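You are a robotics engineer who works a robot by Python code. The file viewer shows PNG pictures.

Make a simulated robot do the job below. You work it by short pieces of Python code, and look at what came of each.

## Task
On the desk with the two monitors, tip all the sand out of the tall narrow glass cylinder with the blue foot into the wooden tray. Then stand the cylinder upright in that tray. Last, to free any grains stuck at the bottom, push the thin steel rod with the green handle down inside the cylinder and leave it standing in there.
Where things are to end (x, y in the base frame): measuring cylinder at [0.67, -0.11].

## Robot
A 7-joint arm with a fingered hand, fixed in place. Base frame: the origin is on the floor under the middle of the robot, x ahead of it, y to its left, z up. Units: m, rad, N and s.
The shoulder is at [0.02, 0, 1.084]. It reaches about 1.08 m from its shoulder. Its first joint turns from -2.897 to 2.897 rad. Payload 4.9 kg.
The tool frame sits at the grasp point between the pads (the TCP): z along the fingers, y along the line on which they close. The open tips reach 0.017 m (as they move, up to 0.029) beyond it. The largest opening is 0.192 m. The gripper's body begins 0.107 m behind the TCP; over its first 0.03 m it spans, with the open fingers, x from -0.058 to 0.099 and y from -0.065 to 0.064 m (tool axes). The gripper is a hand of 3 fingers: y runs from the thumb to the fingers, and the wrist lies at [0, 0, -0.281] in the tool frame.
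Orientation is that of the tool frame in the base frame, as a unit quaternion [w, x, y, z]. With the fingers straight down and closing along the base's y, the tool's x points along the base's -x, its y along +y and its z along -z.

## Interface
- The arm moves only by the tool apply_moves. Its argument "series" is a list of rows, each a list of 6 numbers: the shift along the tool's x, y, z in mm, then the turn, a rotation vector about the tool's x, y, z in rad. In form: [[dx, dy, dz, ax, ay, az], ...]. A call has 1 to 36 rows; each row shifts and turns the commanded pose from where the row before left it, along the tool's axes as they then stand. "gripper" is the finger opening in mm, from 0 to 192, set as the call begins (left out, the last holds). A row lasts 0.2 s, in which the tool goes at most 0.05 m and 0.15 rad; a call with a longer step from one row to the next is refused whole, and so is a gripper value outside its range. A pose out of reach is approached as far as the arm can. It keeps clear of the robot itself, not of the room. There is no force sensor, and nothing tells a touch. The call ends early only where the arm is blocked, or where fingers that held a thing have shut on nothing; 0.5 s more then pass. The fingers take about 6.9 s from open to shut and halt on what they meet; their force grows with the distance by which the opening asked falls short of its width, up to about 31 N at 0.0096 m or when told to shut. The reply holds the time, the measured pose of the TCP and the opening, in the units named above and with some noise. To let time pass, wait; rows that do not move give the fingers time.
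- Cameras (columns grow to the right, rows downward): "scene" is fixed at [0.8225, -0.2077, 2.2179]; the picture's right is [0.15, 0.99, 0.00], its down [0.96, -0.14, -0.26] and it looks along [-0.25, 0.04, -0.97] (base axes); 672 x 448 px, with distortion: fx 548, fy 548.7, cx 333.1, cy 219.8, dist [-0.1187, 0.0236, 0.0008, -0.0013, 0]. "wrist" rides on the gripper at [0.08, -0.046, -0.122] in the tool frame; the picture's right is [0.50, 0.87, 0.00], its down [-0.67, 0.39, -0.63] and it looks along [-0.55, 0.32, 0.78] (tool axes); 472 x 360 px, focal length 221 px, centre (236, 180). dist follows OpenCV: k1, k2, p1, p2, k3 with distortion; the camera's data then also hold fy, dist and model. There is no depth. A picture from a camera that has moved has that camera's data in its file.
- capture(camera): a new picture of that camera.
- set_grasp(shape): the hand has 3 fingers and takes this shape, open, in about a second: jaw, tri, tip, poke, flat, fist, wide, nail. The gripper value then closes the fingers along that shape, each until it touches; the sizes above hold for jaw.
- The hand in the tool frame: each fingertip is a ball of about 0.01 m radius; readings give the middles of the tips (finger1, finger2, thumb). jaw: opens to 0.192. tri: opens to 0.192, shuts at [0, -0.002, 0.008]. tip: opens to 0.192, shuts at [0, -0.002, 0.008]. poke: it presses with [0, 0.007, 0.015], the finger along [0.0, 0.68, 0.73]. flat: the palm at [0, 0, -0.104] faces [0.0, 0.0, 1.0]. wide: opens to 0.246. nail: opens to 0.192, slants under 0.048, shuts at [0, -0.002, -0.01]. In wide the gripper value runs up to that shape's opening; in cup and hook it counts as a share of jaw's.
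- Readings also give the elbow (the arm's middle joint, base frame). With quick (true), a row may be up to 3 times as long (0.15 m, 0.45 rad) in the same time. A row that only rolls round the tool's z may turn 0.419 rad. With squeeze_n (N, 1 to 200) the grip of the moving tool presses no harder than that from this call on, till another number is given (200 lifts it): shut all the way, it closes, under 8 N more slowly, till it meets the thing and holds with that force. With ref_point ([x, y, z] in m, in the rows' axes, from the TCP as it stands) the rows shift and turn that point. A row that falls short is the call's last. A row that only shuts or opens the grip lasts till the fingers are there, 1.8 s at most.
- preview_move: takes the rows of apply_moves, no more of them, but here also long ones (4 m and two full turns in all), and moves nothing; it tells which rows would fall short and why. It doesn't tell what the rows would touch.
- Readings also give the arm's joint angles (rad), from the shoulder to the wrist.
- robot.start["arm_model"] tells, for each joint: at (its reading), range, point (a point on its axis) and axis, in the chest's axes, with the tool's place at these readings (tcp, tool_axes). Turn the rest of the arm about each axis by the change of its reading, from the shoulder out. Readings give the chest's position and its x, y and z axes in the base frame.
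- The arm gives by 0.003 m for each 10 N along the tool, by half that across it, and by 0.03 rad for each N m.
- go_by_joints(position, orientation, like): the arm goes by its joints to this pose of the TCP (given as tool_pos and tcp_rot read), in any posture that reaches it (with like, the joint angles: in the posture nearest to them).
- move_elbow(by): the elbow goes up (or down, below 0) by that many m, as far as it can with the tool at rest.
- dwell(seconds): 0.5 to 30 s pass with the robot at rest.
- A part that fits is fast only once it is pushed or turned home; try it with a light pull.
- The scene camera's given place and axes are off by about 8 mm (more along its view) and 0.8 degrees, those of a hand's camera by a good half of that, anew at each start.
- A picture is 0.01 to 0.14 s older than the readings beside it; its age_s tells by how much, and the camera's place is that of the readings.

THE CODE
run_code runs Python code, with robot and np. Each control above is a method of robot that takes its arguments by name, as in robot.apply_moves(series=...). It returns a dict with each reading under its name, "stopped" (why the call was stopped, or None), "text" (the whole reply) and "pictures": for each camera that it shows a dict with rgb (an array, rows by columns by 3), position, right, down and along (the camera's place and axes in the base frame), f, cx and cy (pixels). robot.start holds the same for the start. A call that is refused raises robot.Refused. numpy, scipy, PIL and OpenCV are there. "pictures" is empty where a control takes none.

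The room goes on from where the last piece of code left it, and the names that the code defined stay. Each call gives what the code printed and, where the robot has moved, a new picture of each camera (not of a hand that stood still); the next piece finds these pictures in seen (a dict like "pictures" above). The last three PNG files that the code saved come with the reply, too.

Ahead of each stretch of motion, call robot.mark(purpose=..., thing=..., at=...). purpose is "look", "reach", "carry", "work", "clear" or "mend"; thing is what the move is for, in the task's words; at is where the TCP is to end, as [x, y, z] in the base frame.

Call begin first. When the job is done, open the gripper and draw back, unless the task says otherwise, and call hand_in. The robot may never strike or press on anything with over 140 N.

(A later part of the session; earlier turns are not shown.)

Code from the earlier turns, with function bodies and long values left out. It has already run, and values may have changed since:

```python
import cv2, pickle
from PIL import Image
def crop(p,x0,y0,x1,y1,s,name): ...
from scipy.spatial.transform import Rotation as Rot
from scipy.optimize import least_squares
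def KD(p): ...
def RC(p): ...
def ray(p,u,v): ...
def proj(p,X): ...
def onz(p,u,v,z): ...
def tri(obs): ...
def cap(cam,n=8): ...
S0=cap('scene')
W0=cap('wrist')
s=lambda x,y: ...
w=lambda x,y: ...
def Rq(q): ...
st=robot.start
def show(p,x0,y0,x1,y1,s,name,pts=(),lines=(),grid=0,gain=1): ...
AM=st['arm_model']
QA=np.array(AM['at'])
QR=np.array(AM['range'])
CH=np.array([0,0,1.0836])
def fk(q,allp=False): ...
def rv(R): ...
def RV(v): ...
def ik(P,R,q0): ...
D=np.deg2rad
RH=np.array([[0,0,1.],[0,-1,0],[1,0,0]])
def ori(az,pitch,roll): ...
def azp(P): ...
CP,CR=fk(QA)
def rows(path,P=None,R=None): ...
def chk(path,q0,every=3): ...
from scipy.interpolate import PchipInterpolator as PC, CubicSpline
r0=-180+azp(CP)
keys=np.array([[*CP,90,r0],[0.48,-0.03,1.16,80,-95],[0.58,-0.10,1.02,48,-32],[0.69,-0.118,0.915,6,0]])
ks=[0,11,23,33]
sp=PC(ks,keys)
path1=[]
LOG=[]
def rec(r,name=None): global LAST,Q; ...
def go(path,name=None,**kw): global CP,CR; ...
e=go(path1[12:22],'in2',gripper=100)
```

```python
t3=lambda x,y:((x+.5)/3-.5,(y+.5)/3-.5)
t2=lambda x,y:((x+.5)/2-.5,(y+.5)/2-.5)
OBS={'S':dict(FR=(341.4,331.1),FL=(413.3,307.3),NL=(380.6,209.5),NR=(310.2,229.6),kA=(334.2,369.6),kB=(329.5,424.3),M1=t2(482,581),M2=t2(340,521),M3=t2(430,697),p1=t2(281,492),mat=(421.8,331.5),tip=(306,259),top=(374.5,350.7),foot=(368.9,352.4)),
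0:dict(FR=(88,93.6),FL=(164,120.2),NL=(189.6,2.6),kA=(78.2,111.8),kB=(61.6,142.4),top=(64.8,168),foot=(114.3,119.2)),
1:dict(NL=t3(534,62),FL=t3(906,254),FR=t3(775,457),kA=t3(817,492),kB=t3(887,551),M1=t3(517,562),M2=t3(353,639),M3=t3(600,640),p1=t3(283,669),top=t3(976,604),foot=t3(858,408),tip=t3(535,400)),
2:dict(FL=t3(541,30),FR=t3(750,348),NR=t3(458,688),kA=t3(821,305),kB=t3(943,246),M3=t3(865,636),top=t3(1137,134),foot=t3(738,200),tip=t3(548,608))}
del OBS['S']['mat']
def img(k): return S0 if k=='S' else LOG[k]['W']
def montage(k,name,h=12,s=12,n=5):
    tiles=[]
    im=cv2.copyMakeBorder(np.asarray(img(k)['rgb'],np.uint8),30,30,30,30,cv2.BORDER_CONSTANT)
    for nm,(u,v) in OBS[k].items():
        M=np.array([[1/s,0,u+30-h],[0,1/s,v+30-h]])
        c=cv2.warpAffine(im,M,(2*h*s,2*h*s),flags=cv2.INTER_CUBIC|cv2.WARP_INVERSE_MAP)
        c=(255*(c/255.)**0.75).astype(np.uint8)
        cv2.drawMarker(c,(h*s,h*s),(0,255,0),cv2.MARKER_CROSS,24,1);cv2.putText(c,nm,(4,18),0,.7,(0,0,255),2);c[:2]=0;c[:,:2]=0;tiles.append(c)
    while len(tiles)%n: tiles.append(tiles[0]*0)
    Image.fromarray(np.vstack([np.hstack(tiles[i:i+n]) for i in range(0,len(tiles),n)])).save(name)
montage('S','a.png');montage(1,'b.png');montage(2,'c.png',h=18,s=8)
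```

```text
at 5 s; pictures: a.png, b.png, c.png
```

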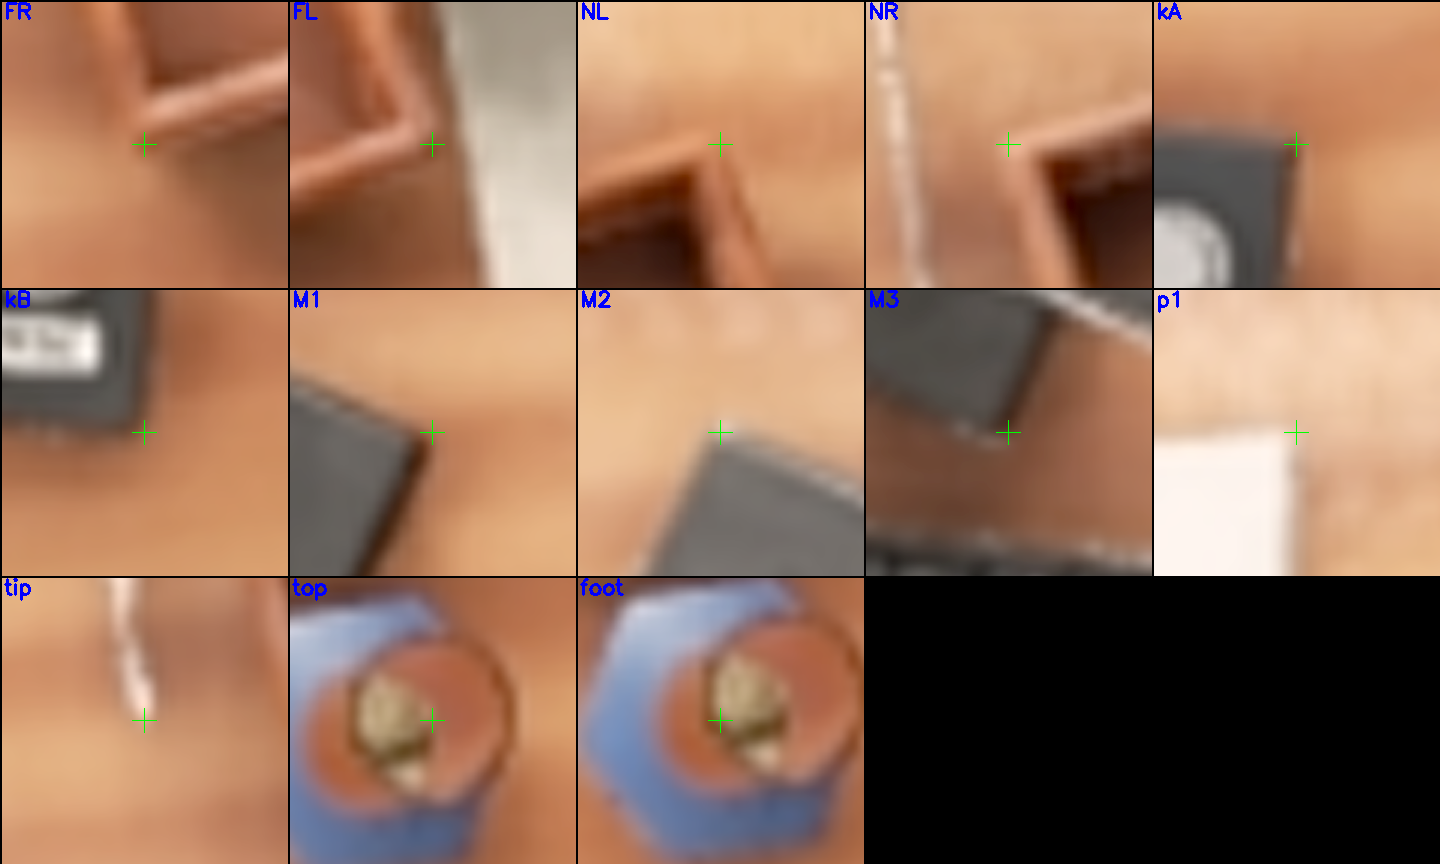

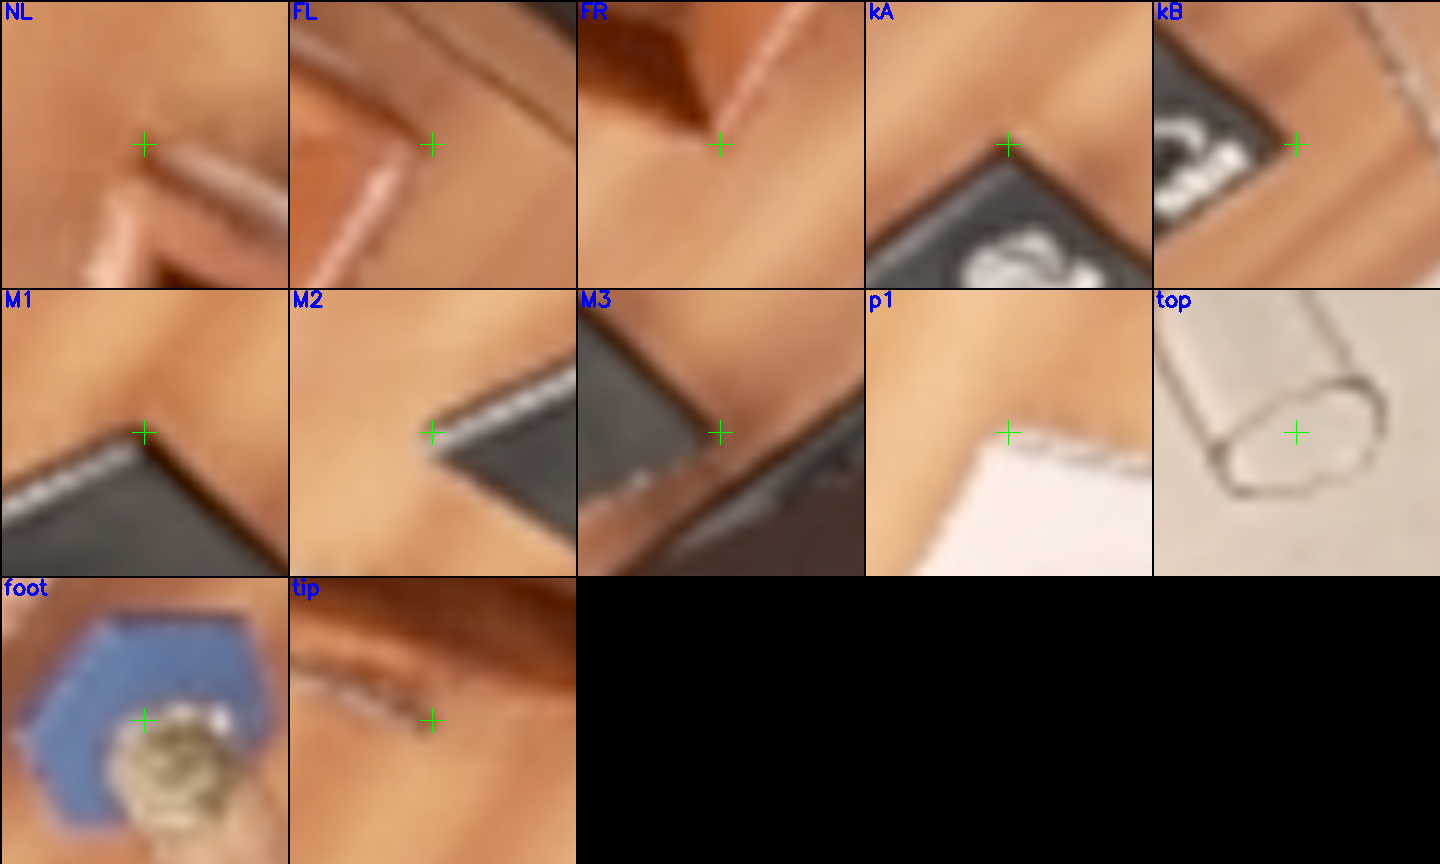

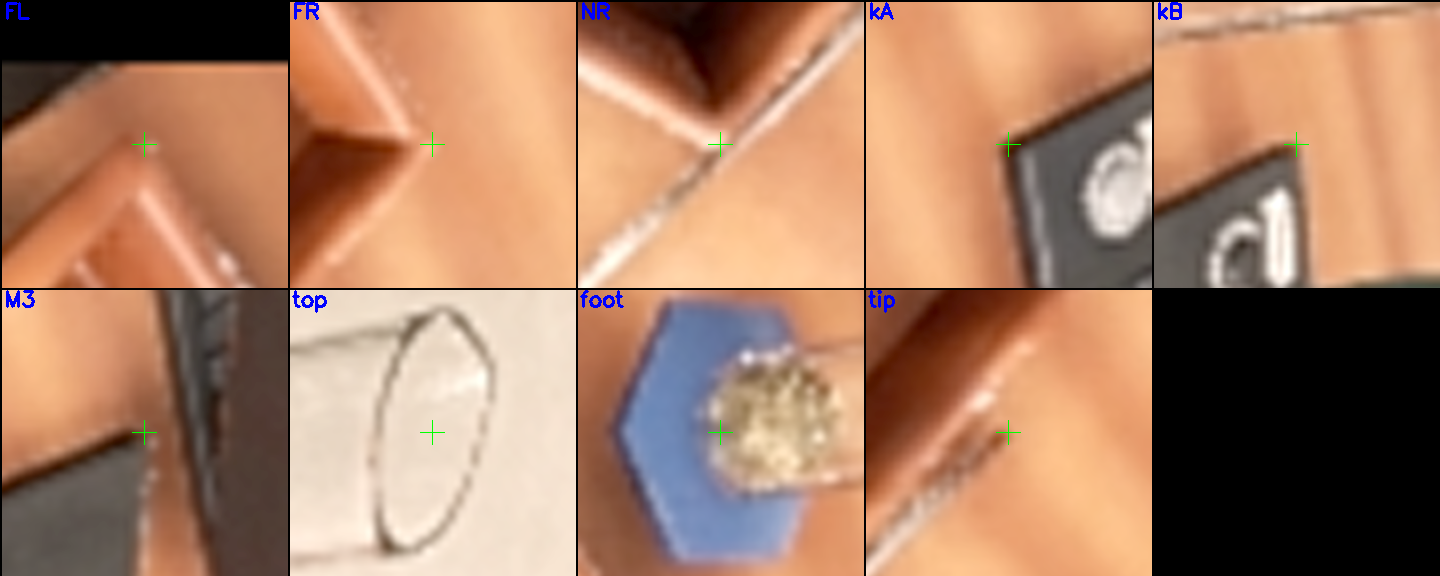

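```python
def adj(k,n,du,dv): OBS[k][n]=(OBS[k][n][0]+du,OBS[k][n][1]+dv)
adj(1,'NL',-1.5,2.0);adj(1,'top',.3,.3);adj(1,'foot',.2,.5);adj(1,'M1',-.3,-.7);adj(1,'M2',0,-.6);adj(1,'p1',-.8,-.3)
adj(2,'top',-.3,.6);adj(2,'kA',-1,0);adj(2,'NR',0,1);adj(2,'kB',-.4,-.2);adj(2,'M3',-.2,-.4)
adj('S','FR',-.6,0);adj('S','NL',0,-.8);adj('S','NR',-.4,0);adj('S','kA',.3,0);adj('S','p1',-.3,-.3);adj('S','M2',1,0);adj('S','M3',0,.8);adj('S','top',0,-.3)
TIPOBS=[(2,1,347.4,238.8),(2,0,380.1,260.3),(2,2,392.9,230.6),(0,2,410,148.4),(0,1,503.7,181.3)]
for e in LOG: print(e['R'].T@(e['W']['position']-e['P']),e['CR'].T@(e['W']['position']-e['CP']),rv(e['R'].T@RC(e['W'])),rv(e['CR'].T@RC(e['W'])))
def pose(e):
    p,R=fk(e['q']);return (p+e['P'])/2,Rot.from_matrix([R,e['R']]).mean().as_matrix()
MP=np.mean([pose(e)[1].T@(e['W']['position']-pose(e)[0]) for e in LOG],0);MR=Rot.from_matrix([pose(e)[1].T@RC(e['W']) for e in LOG]).mean().as_matrix()
def mk(p,pos,R):
    q=dict(p);q['position']=pos;q['right'],q['down'],q['along']=R.T;return q
RS=Rot.from_matrix(RC(S0)).as_matrix()
DESK=['kA','kB','M1','M2','M3']
def bundle():
    global XW,XS,PTS,DP,ZD
    names=sorted({n for k in OBS for n in OBS[k]});ks=[k for k in OBS if k!='S']
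    X0=np.array([tri([(img(k),*OBS[k][n]) for k in OBS if n in OBS[k]])[0] for n in names])
    PO={k:pose(LOG[k]) for k in range(len(LOG))}
    def un(x): return x[:6],x[6:12],x[12],dict(zip(ks,x[13:13+6*len(ks)].reshape(-1,6))),dict(zip(names,x[13+6*len(ks):].reshape(-1,3)))
    def f(x,pr=False):
        xw,xs,zd,dp,X=un(x);res=[xw[:3]/.005,xw[3:]/.008,xs[:3]/.009,xs[3:]/.014]
        Sc=mk(S0,S0['position']+xs[:3],RS@RV(xs[3:]))
        for k in OBS:
            if k=='S':c=Sc
            else:
                P,R=PO[k];P=P+dp[k][:3];R=R@RV(dp[k][3:]);res+=[dp[k][:3]/.0005,dp[k][3:]/.0015]
                c=mk(W0,P+R@(MP+xw[:3]),R@MR@RV(xw[3:]))
            r=proj(c,np.array([X[n] for n in OBS[k]]))-np.array(list(OBS[k].values()));res.append(r.ravel()/.5)
            if pr:print(k,{n:tuple(a.round(1).tolist()) for n,a in zip(OBS[k],r)})
        for k,i,u,v in TIPOBS:
            r=proj(Sc,PO[k][0]+PO[k][1]@LOG[k]['tips'][i])[0]-(u,v);res.append(r/1.)
            if pr:print('tip',r.round(1),end=' ')
        res.append(np.array([X[n][2]-zd for n in DESK])/.002);res.append((X['top']-X['foot'])[:2]/.0005)
        return np.concatenate(res)
    s=least_squares(f,np.r_[np.zeros(12),.755,np.zeros(6*len(ks)),X0.ravel()],loss='soft_l1',x_scale=.01)
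    f(s.x,True);XW,XS,ZD,DP,PTS=un(s.x);sd=un(np.sqrt(np.diag(np.linalg.inv(s.jac.T@s.jac))))
    print('\nwrist',XW,sd[0],MP+XW[:3],'\nscene',XS,sd[1],'desk',ZD,sd[2])
    for n in names:print(n,PTS[n],sd[4][n])
def WC(k):
    k=k%len(LOG);e=LOG[k];P,R=pose(e)
    if k in DP:P=P+DP[k][:3];R=R@RV(DP[k][3:])
    return mk(e['W'],P+R@(MP+XW[:3]),R@MR@RV(XW[3:]))
def SC(k): return mk(LOG[k]['S'],S0['position']+XS[:3],RS@RV(XS[3:]))
bundle()
```

```text
[ 0.0826 -0.048  -0.1224] [ 0.0818 -0.0474 -0.1228] [-0.6224 -0.3594  1.0029] [-0.6193 -0.3588  1.0032]
[ 0.08   -0.0496 -0.1238] [ 0.0793 -0.0482 -0.1241] [-0.6185 -0.3553  1.0047] [-0.6164 -0.354   1.0055]
[ 0.0798 -0.0467 -0.1233] [ 0.0802 -0.0463 -0.1219] [-0.6193 -0.3544  1.0063] [-0.6207 -0.358   1.0075]
S {'FR': (-0.2, -0.1), 'FL': (0.4, 0.2), 'NL': (-0.3, -0.1), 'NR': (-0.1, -0.3), 'kA': (-0.3, -0.4), 'kB': (-0.0, 0.2), 'M1': (0.1, 0.1), 'M2': (0.2, 0.1), 'M3': (-0.3, -0.2), 'p1': (0.1, 0.3), 'tip': (-0.2, -0.3), 'top': (0.1, -0.1), 'foot': (0.2, 0.3)}
0 {'FR': (-0.2, -0.3), 'FL': (-0.6, 0.0), 'NL': (-0.9, 0.3), 'kA': (0.1, 0.0), 'kB': (0.1, 0.1), 'top': (0.3, -0.2), 'foot': (0.6, 0.1)}
1 {'NL': (-0.0, -0.5), 'FL': (-0.4, 0.3), 'FR': (0.4, 0.2), 'kA': (0.3, -0.4), 'kB': (-0.3, -0.2), 'M1': (-0.2, 0.1), 'M2': (-0.2, 0.4), 'M3': (0.3, 0.0), 'p1': (-0.3, 0.0), 'top': (0.4, 0.2), 'foot': (0.2, -0.4), 'tip': (0.0, 0.0)}
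2 {'FL': (-0.3, -0.1), 'FR': (-0.2, -0.4), 'NR': (0.1, -0.1), 'kA': (0.8, 0.1), 'kB': (-0.1, 0.1), 'M3': (-0.2, -0.2), 'top': (0.0, 0.4), 'foot': (0.5, 0.5), 'tip': (0.0, -0.2)}
tip [ 0.6 -0.2] tip [-0.6 -0.3] tip [-0.4  0.3] tip [1.  0.5] tip [-0.1  0.3] 
wrist [-0.0065  0.0045  0.0016  0.0014 -0.0032 -0.0002] [0.0016 0.0016 0.0024 0.0029 0.0034 0.0037] [ 0.0741 -0.0434 -0.1215] 
scene [ 0.0021  0.0003 -0.0038 -0.0002 -0.0145  0.01  ] [0.0052 0.0054 0.0054 0.0042 0.0041 0.0043] desk 0.758421824921694 0.004033820131681896
FL [ 0.7117 -0.0029  0.7943] [0.0019 0.0011 0.0039]
FR [ 0.7405 -0.1987  0.7912] [0.0019 0.0017 0.0037]
M1 [ 0.5915 -0.4452  0.7583] [0.0021 0.0029 0.0042]
M2 [ 0.4802 -0.6271  0.7575] [0.0026 0.004  0.0044]
M3 [ 0.7342 -0.5325  0.7592] [0.0026 0.0035 0.0041]
NL [ 0.4357 -0.0408  0.7887] [0.0011 0.0013 0.0056]
NR [ 0.4634 -0.2377  0.7932] [0.0016 0.0022 0.0047]
foot [ 0.8054 -0.1337  0.7525] [0.0018 0.0015 0.0037]
kA [ 0.8325 -0.2301  0.7568] [0.0025 0.0021 0.0041]
kB [ 0.9668 -0.2632  0.7605] [0.0031 0.0025 0.004 ]
p1 [ 0.4244 -0.7122  0.7529] [0.003  0.0048 0.0053]
tip [ 0.5335 -0.2608  0.7571] [0.0014 0.0021 0.0044]
top [ 0.8055 -0.1337  1.0013] [0.0018 0.0015 0.0025]
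at 5 s; pictures: none, as the robot has not moved
```

```python
k0=sp(22)
sp2=PC([0,6,12],[k0,[0.635,-0.119,0.955,24,-14],[0.725,-0.134,0.897,1.5,0]])
path=[(k[:3],ori(azp(k[:3]),k[3],k[4])) for k in sp2(np.arange(1,13))]
chk(path,Q)
print(robot.preview_move(series=rows(path))['text'])
e=go(path,'pre',gripper=85)
show(e['W'],0,0,472,360,3,'a.png',pts=proj(WC(-1),np.array([PTS[n] for n in('FR','kA','kB','M1','M2','M3','foot','tip','NR')])))
show(e['S'],310,250,430,390,8,'b.png',pts=proj(SC(-1),e['P']+e['tips']@e['R'].T))
```

```text
12 rows; max step 18.9 0.117
2 [ 0.6   -0.109  0.991] [ 0.07 -0.26  0.48  2.12  0.   -0.13  1.15] 0.0 0.0
5 [ 0.635 -0.119  0.955] [ 0.08 -0.11  0.63  2.05  0.   -0.58  1.33] 0.0 0.0
8 [ 0.677 -0.127  0.924] [ 0.09  0.11  0.74  1.87  0.   -0.94  1.46] 0.0 0.0
11 [ 0.725 -0.134  0.897] [ 0.09  0.38  0.8   1.61  0.   -1.19  1.57] 0.0 0.0
every row is in reach
fingertips at the last pose, as now bent (base frame): [[0.731, -0.165, 0.948], [0.728, -0.164, 0.846], [0.739, -0.075, 0.897]]
3 pre stopped: None t 8.4 P [ 0.7262 -0.1354  0.8964] err [ 0.0012 -0.0014 -0.0006] [-0.0027 -0.0034  0.0035] fk err [ 0.0029 -0.0019  0.001 ] [-0.0015 -0.0069  0.0031] 
 q [ 0.098  0.38   0.806  1.593 -0.009 -1.189  1.573] grip 0.0839 [[0.0449, 0.0259, 0.0075], [-0.0453, 0.0265, 0.0064], [-0.0005, -0.0523, 0.0079]]
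at 8 s; pictures: scene, wrist, a.png, b.png
```

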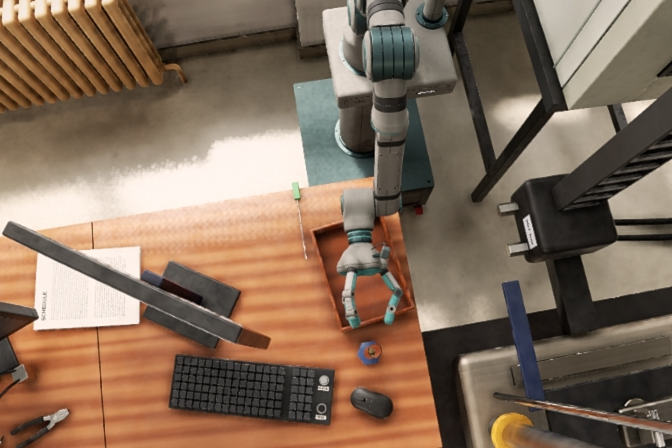

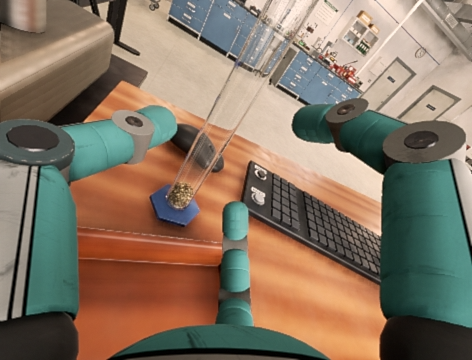

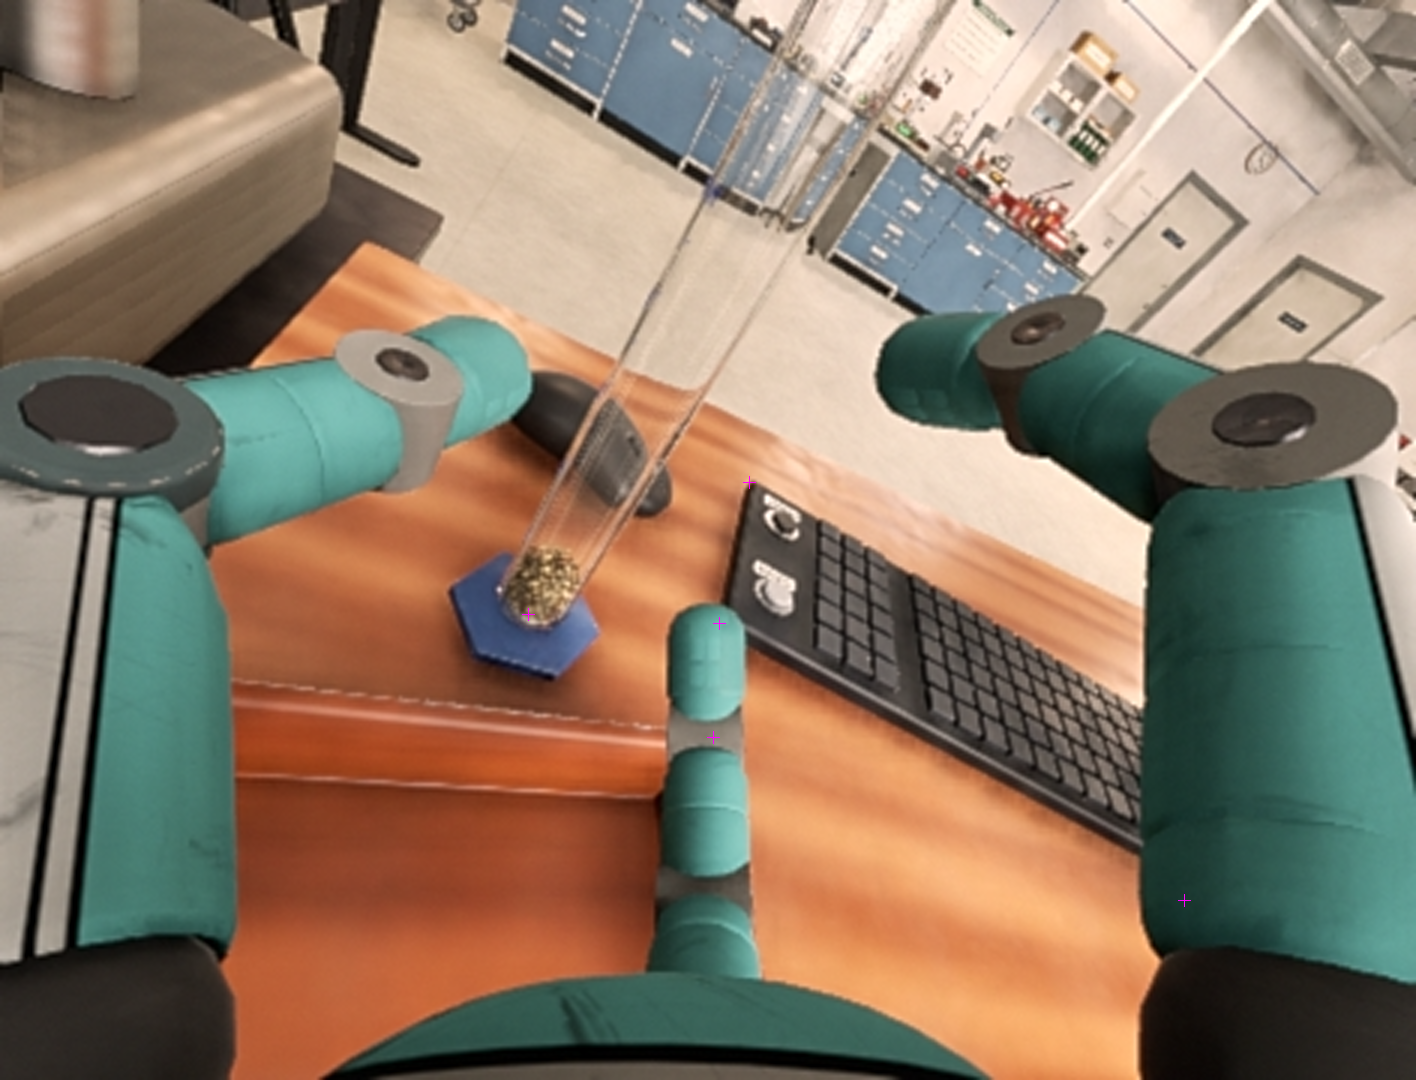

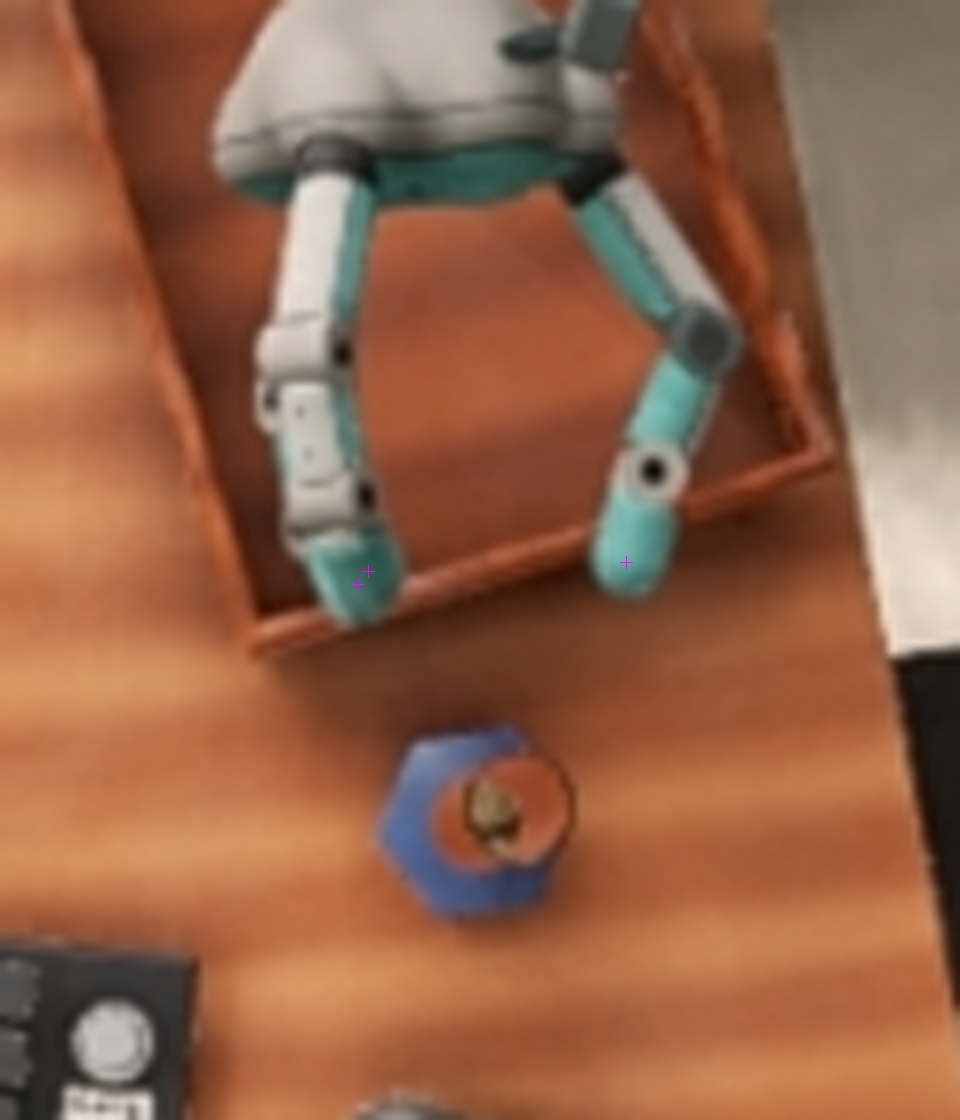

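```python
OBS[3]=dict(kB=t3(749,484),foot=t3(527,611))
TIPOBS+=[(3,2,310+631.5/8-.5,250+562.5/8-.5),(3,0,310+358.5/8-.5,250+587.5/8-.5)]
bundle()
def circ(c,a,r,n=40):
    a=np.array(a,float)/np.linalg.norm(a);u=np.cross(a,[.3,.9,.1]);u/=np.linalg.norm(u);v=np.cross(a,u);t=np.linspace(0,2*np.pi,n)
    return c+r*(np.outer(np.cos(t),u)+np.outer(np.sin(t),v))
def tube(cam,b,t,r):
    a=(t-b)/np.linalg.norm(t-b);n=np.cross(a,b-cam['position']);n/=np.linalg.norm(n)
    L=[np.linspace(b+s*r*n,t+s*r*n,20) for s in(-1,1)]+[circ(b,a,r),circ(t,a,r)]
    return [proj(cam,l[(l-cam['position'])@cam['along']>.02]) for l in L if ((l-cam['position'])@cam['along']>.02).sum()>1]
def ldist(cam,uv,b,t):
    o,d=ray(cam,*uv);n=np.cross(t-b,d);n/=np.linalg.norm(n);return (o-b)@n
c=WC(3)
for uv in[(806,0),(716,180),(618,365),(530,535),(950,8),(812,235),(715,378),(588,580)]:print(round(ldist(c,t3(*uv),PTS['foot'],PTS['top']),4),end=' ')
show(c,130,0,340,240,5,'a.png',lines=tube(c,PTS['foot'],PTS['top'],.0155)+[proj(c,circ(PTS['foot'],[0,0,1],.032))])
c=WC(2);show(c,70,190,200,305,10,'b.png')
for n,a,b in[('handle front top L',(280+222.5/11-.5,175+252.5/11-.5),t3(328,808)),('handle front top R',(280+160.5/11-.5,175+262.5/11-.5),t3(346,819)),('end top L',(280+200.5/11-.5,175+76.5/11-.5),t3(257,875)),('end top R',(280+134.5/11-.5,175+84.5/11-.5),t3(277,885))]:
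    print(n,*tri([(SC(0),*a),(c,*b)]))
```

```text
S {'FR': (-0.2, -0.1), 'FL': (0.4, 0.2), 'NL': (-0.3, -0.1), 'NR': (-0.1, -0.3), 'kA': (-0.3, -0.4), 'kB': (-0.1, 0.3), 'M1': (0.1, 0.1), 'M2': (0.2, 0.1), 'M3': (-0.3, -0.1), 'p1': (0.1, 0.3), 'tip': (-0.2, -0.3), 'top': (0.2, -0.1), 'foot': (0.4, 0.2)}
0 {'FR': (-0.1, -0.3), 'FL': (-0.7, 0.0), 'NL': (-1.0, 0.3), 'kA': (0.1, 0.0), 'kB': (0.2, -0.1), 'top': (0.3, -0.2), 'foot': (0.6, 0.2)}
1 {'NL': (-0.1, -0.5), 'FL': (-0.4, 0.4), 'FR': (0.4, 0.3), 'kA': (0.3, -0.4), 'kB': (-0.4, -0.2), 'M1': (-0.2, 0.0), 'M2': (-0.2, 0.3), 'M3': (0.3, 0.0), 'p1': (-0.3, 0.0), 'top': (0.3, 0.3), 'foot': (0.3, -0.3), 'tip': (0.1, 0.1)}
2 {'FL': (-0.4, -0.1), 'FR': (-0.2, -0.4), 'NR': (0.1, -0.1), 'kA': (0.8, 0.1), 'kB': (-0.2, 0.3), 'M3': (-0.2, -0.2), 'top': (0.0, 0.2), 'foot': (0.7, 0.4), 'tip': (-0.0, -0.2)}
3 {'kB': (-0.1, -0.5), 'foot': (0.1, 0.3)}
tip [ 0.5 -0.1] tip [-0.7 -0.2] tip [-0.5  0.4] tip [0.9 0.5] tip [-0.1  0.4] tip [-0.7  0.5] tip [ 1.2 -1.5] 
wrist [-0.0064  0.0051  0.0014  0.0018 -0.004  -0.0008] [0.0015 0.0015 0.0015 0.0028 0.0029 0.0024] [ 0.0743 -0.0428 -0.1216] 
scene [ 0.0013  0.0015 -0.005  -0.0006 -0.0152  0.0102] [0.0048 0.0054 0.0049 0.0038 0.0041 0.0032] desk 0.7588718085898667 0.0026685885931810828
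FL [ 0.7116 -0.0029  0.7948] [0.0017 0.0009 0.0032]
FR [ 0.7402 -0.1985  0.7918] [0.0016 0.0014 0.0027]
M1 [ 0.5914 -0.4448  0.7589] [0.0016 0.0025 0.003 ]
M2 [ 0.4802 -0.6266  0.7581] [0.0019 0.0035 0.0032]
M3 [ 0.734  -0.532   0.7597] [0.0019 0.0029 0.0028]
NL [ 0.4357 -0.0408  0.7888] [0.0011 0.0013 0.0053]
NR [ 0.4636 -0.2375  0.7942] [0.0013 0.0021 0.0039]
foot [ 0.805  -0.1333  0.7542] [0.0016 0.001  0.0024]
kA [ 0.8322 -0.2299  0.7573] [0.0021 0.0016 0.0029]
kB [ 0.9664 -0.2633  0.7604] [0.0024 0.0018 0.0023]
p1 [ 0.4246 -0.7114  0.7539] [0.0022 0.0042 0.0042]
tip [ 0.5335 -0.2605  0.7578] [0.0011 0.002  0.0035]
top [ 0.8051 -0.1333  1.0018] [0.0015 0.001  0.0014]
0.015 0.0141 0.0144 0.014 -0.0142 -0.0156 -0.0141 -0.0145 handle front top L [ 0.3628 -0.2524  0.7669] [0.0002, 0.0002]
handle front top R [ 0.3617 -0.2682  0.7647] [0.0002, 0.0002]
end top L [ 0.316  -0.2512  0.7696] [0.0004, 0.0004]
end top R [ 0.3136 -0.268   0.7656] [0.0007, 0.0007]
at 8 s; pictures: a.png, b.png
```

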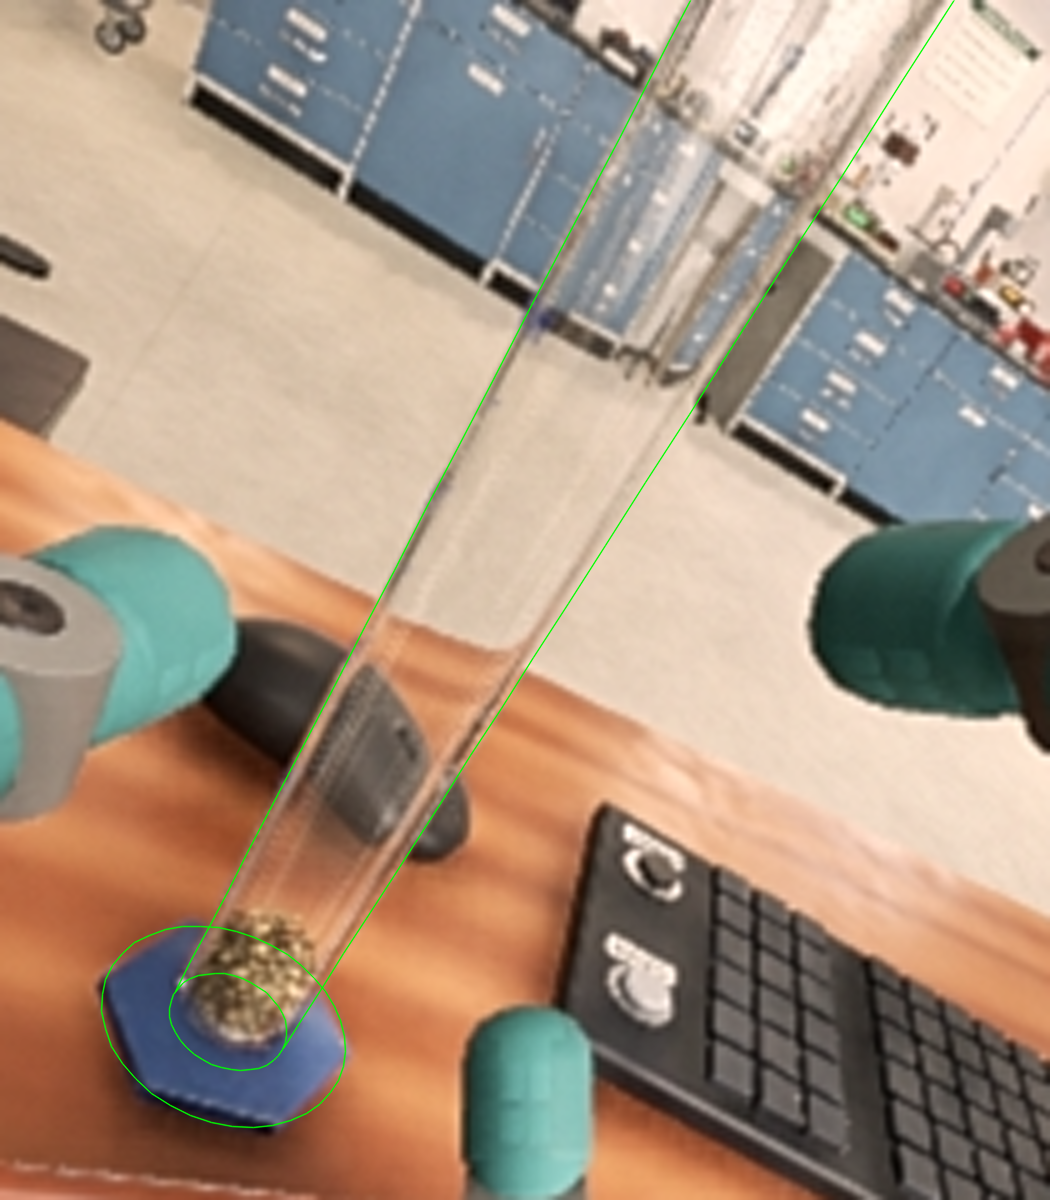

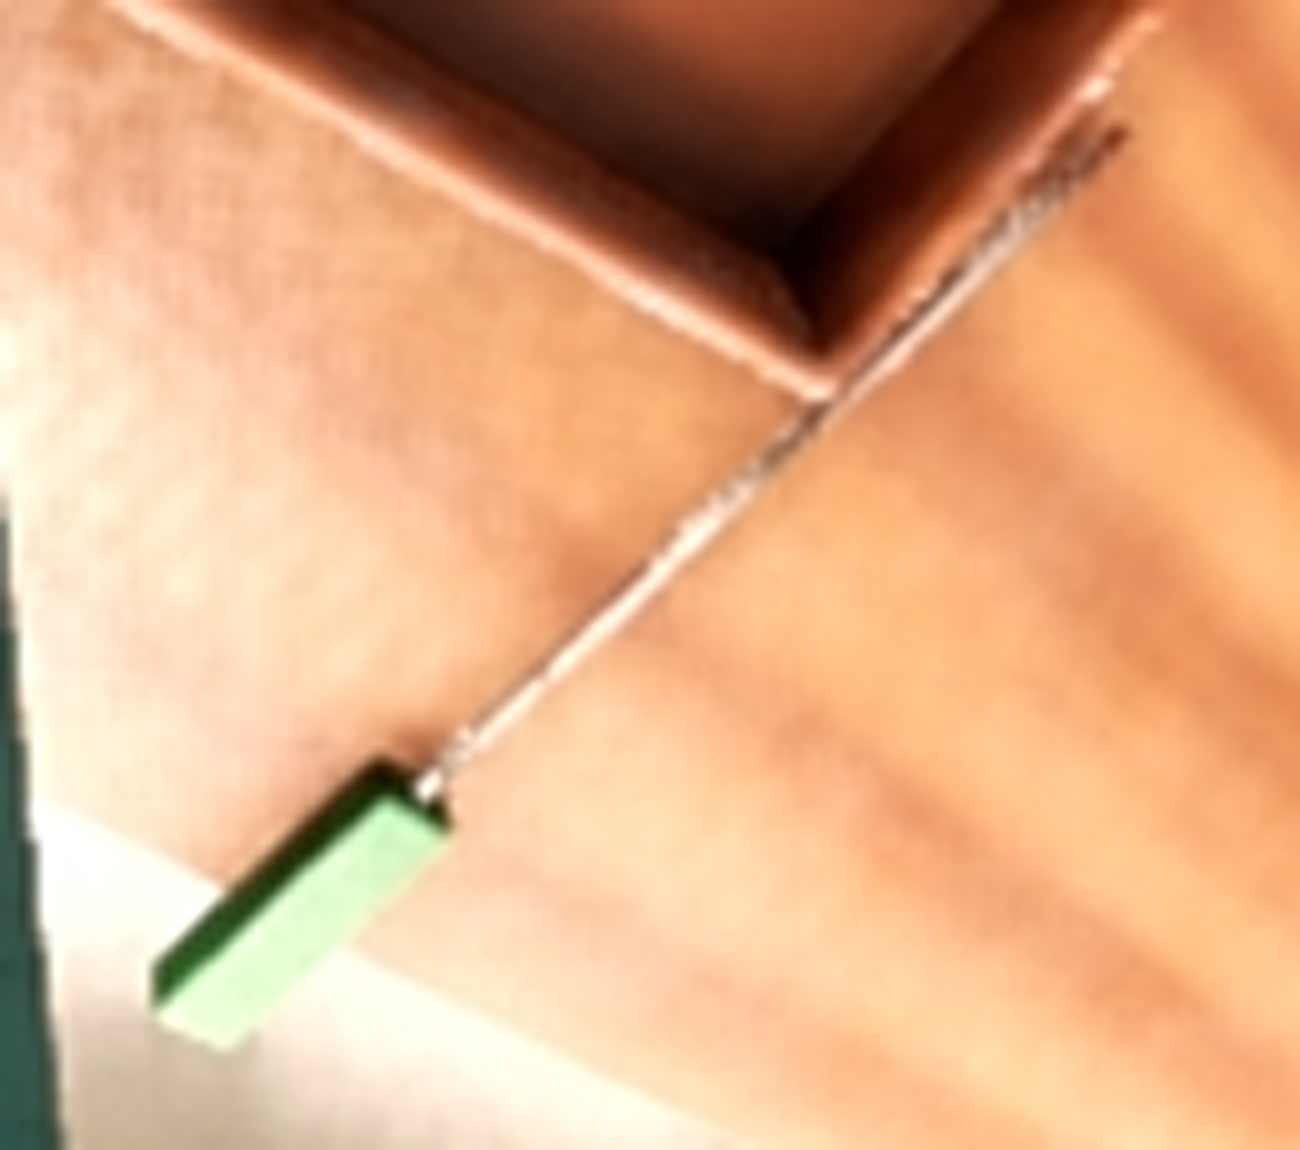

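```python
def ease(n): 
    t=np.arange(1,n+1)/n;return t*t*(3-2*t)
def line(P,R,n,P0=None,R0=None,e=True):
    P0=CP if P0 is None else P0;R0=CR if R0 is None else R0;w=rv(R@R0.T)
    return [(P0+(np.array(P)-P0)*s,RV(w*s)@R0) for s in (ease(n) if e else np.arange(1,n+1)/n)]
C=np.array([0.805,-0.1333,0.893]);Rg=ori(-5,0.2,0)
Pg=C-Rg@[0,-0.008,0.006]-[0.0012,-0.001,0];print(Pg)
e=go(line(Pg,Rg,6),'at cyl',gripper=64)
P,R=pose(e);print('cyl in tool',R.T@(C-P))
c=WC(-1);show(c,0,0,472,360,3,'a.png',lines=tube(c,PTS['foot'],PTS['top'],.0148),pts=proj(c,P+e['tips']@R.T))
show(e['S'],330,300,420,390,10,'b.png',pts=proj(SC(-1),P+e['tips']@R.T),lines=[proj(SC(-1),circ(C,[0,0,1],.0148))])
```

```text
[ 0.7971 -0.1397  0.893 ]
4 at cyl stopped: None t 10.1 P [ 0.7974 -0.1401  0.8926] err [ 0.0003 -0.0004 -0.0004] [-0.0058  0.001  -0.0032] fk err [ 0.0001 -0.0001  0.0007] [-0.0041 -0.002  -0.0012] 
 q [ 0.093  0.546  0.74   1.384 -0.005 -1.098  1.569] grip 0.0637 [[0.0353, 0.0207, 0.0082], [-0.0354, 0.021, 0.0071], [-0.0002, -0.0417, 0.0085]]
cyl in tool [-0.0001 -0.0073  0.0071]
at 10 s; pictures: scene, wrist, a.png, b.png
```

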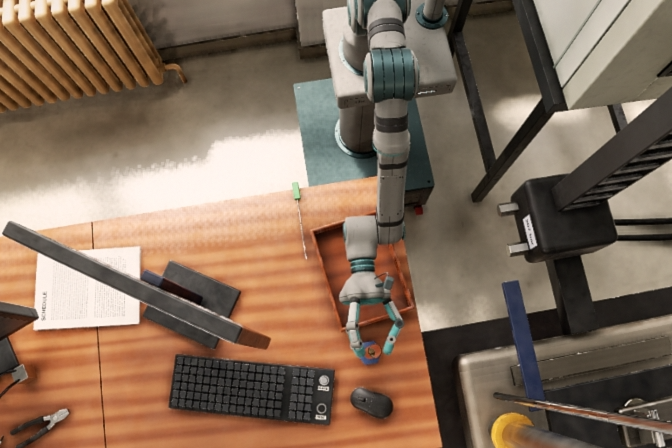

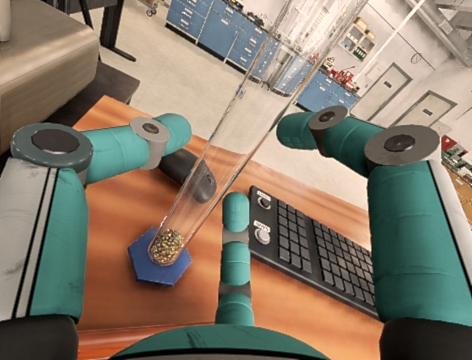

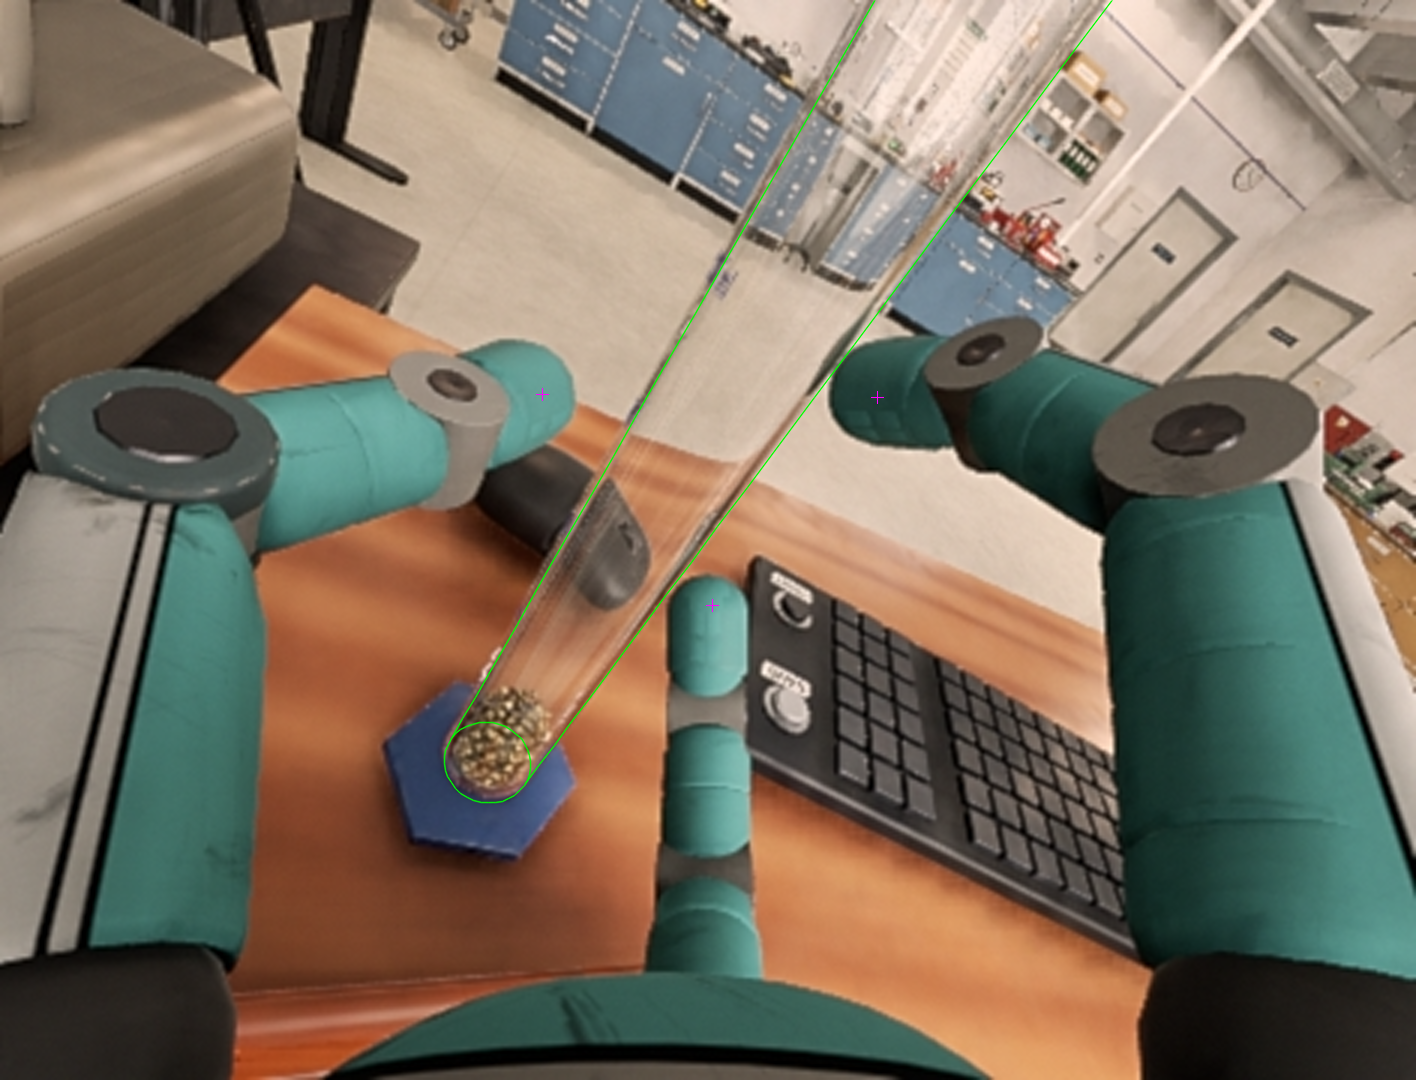

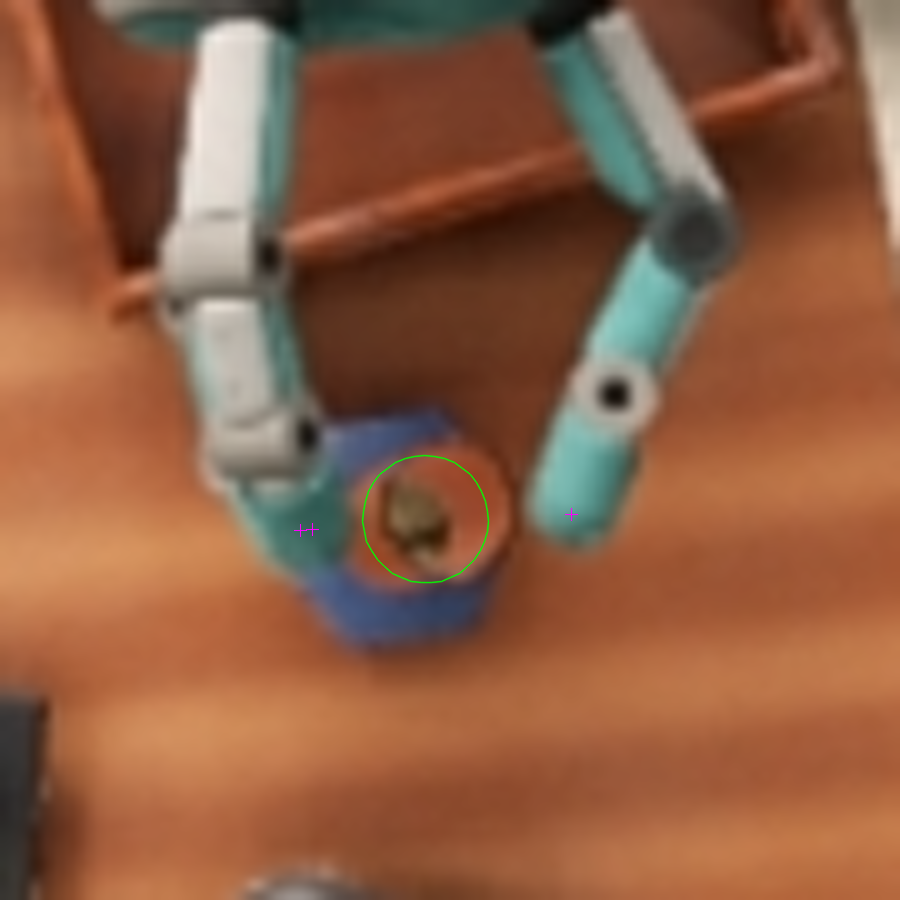

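```python
e=go([(CP,CR)],'grip cyl',gripper=0,squeeze_n=18)
print(LAST['text'])
P,R=pose(e);print('cyl in tool',R.T@(C-P))
c=WC(-1);show(c,0,0,472,360,3,'a.png',lines=tube(c,PTS['foot'],PTS['top'],.0148),pts=proj(c,P+e['tips']@R.T))
show(e['S'],330,300,420,390,10,'b.png',pts=proj(SC(-1),P+e['tips']@R.T),lines=[proj(SC(-1),circ(C,[0,0,1],.0148))])
```

```text
5 grip cyl stopped: None t 12.8 P [ 0.7972 -0.1401  0.8922] err [ 0.0001 -0.0004 -0.0008] [-0.0029  0.0009 -0.0004] fk err [ 0.0001 -0.0001  0.0002] [-0.004  -0.     -0.0012] 
 q [ 0.093  0.546  0.74   1.384 -0.005 -1.096  1.569] grip 0.0342 [[0.0132, 0.0101, 0.0013], [-0.005, 0.0129, 0.0041], [0.0004, -0.032, 0.0078]]
t: 12.8
tool_pos: [0.7972, -0.1401, 0.8922]
tcp_rot: [0.032, 0.708, -0.03, 0.705]
grip_width: 0.0342
shape: jaw
fingertips: [[0.0132, 0.0101, 0.0013], [-0.005, 0.0129, 0.0041], [0.0004, -0.032, 0.0078]]
joint angles: [0.093, 0.546, 0.74, 1.384, -0.005, -1.096, 1.569]
elbow: [0.2982, -0.0254, 1.2523]
joints allow a turn about the tool's z of: [1.396, -4.538]
chest position: [-0.0001, 0.0007, 1.0827]
chest axes: [[1.0, 0.0004, -0.0001], [-0.0004, 1.0, 0.0], [0.0001, 0.0, 1.0]]
cyl in tool [ 0.0004 -0.0073  0.0072]
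at 13 s; pictures: scene, wrist, a.png, b.png
```

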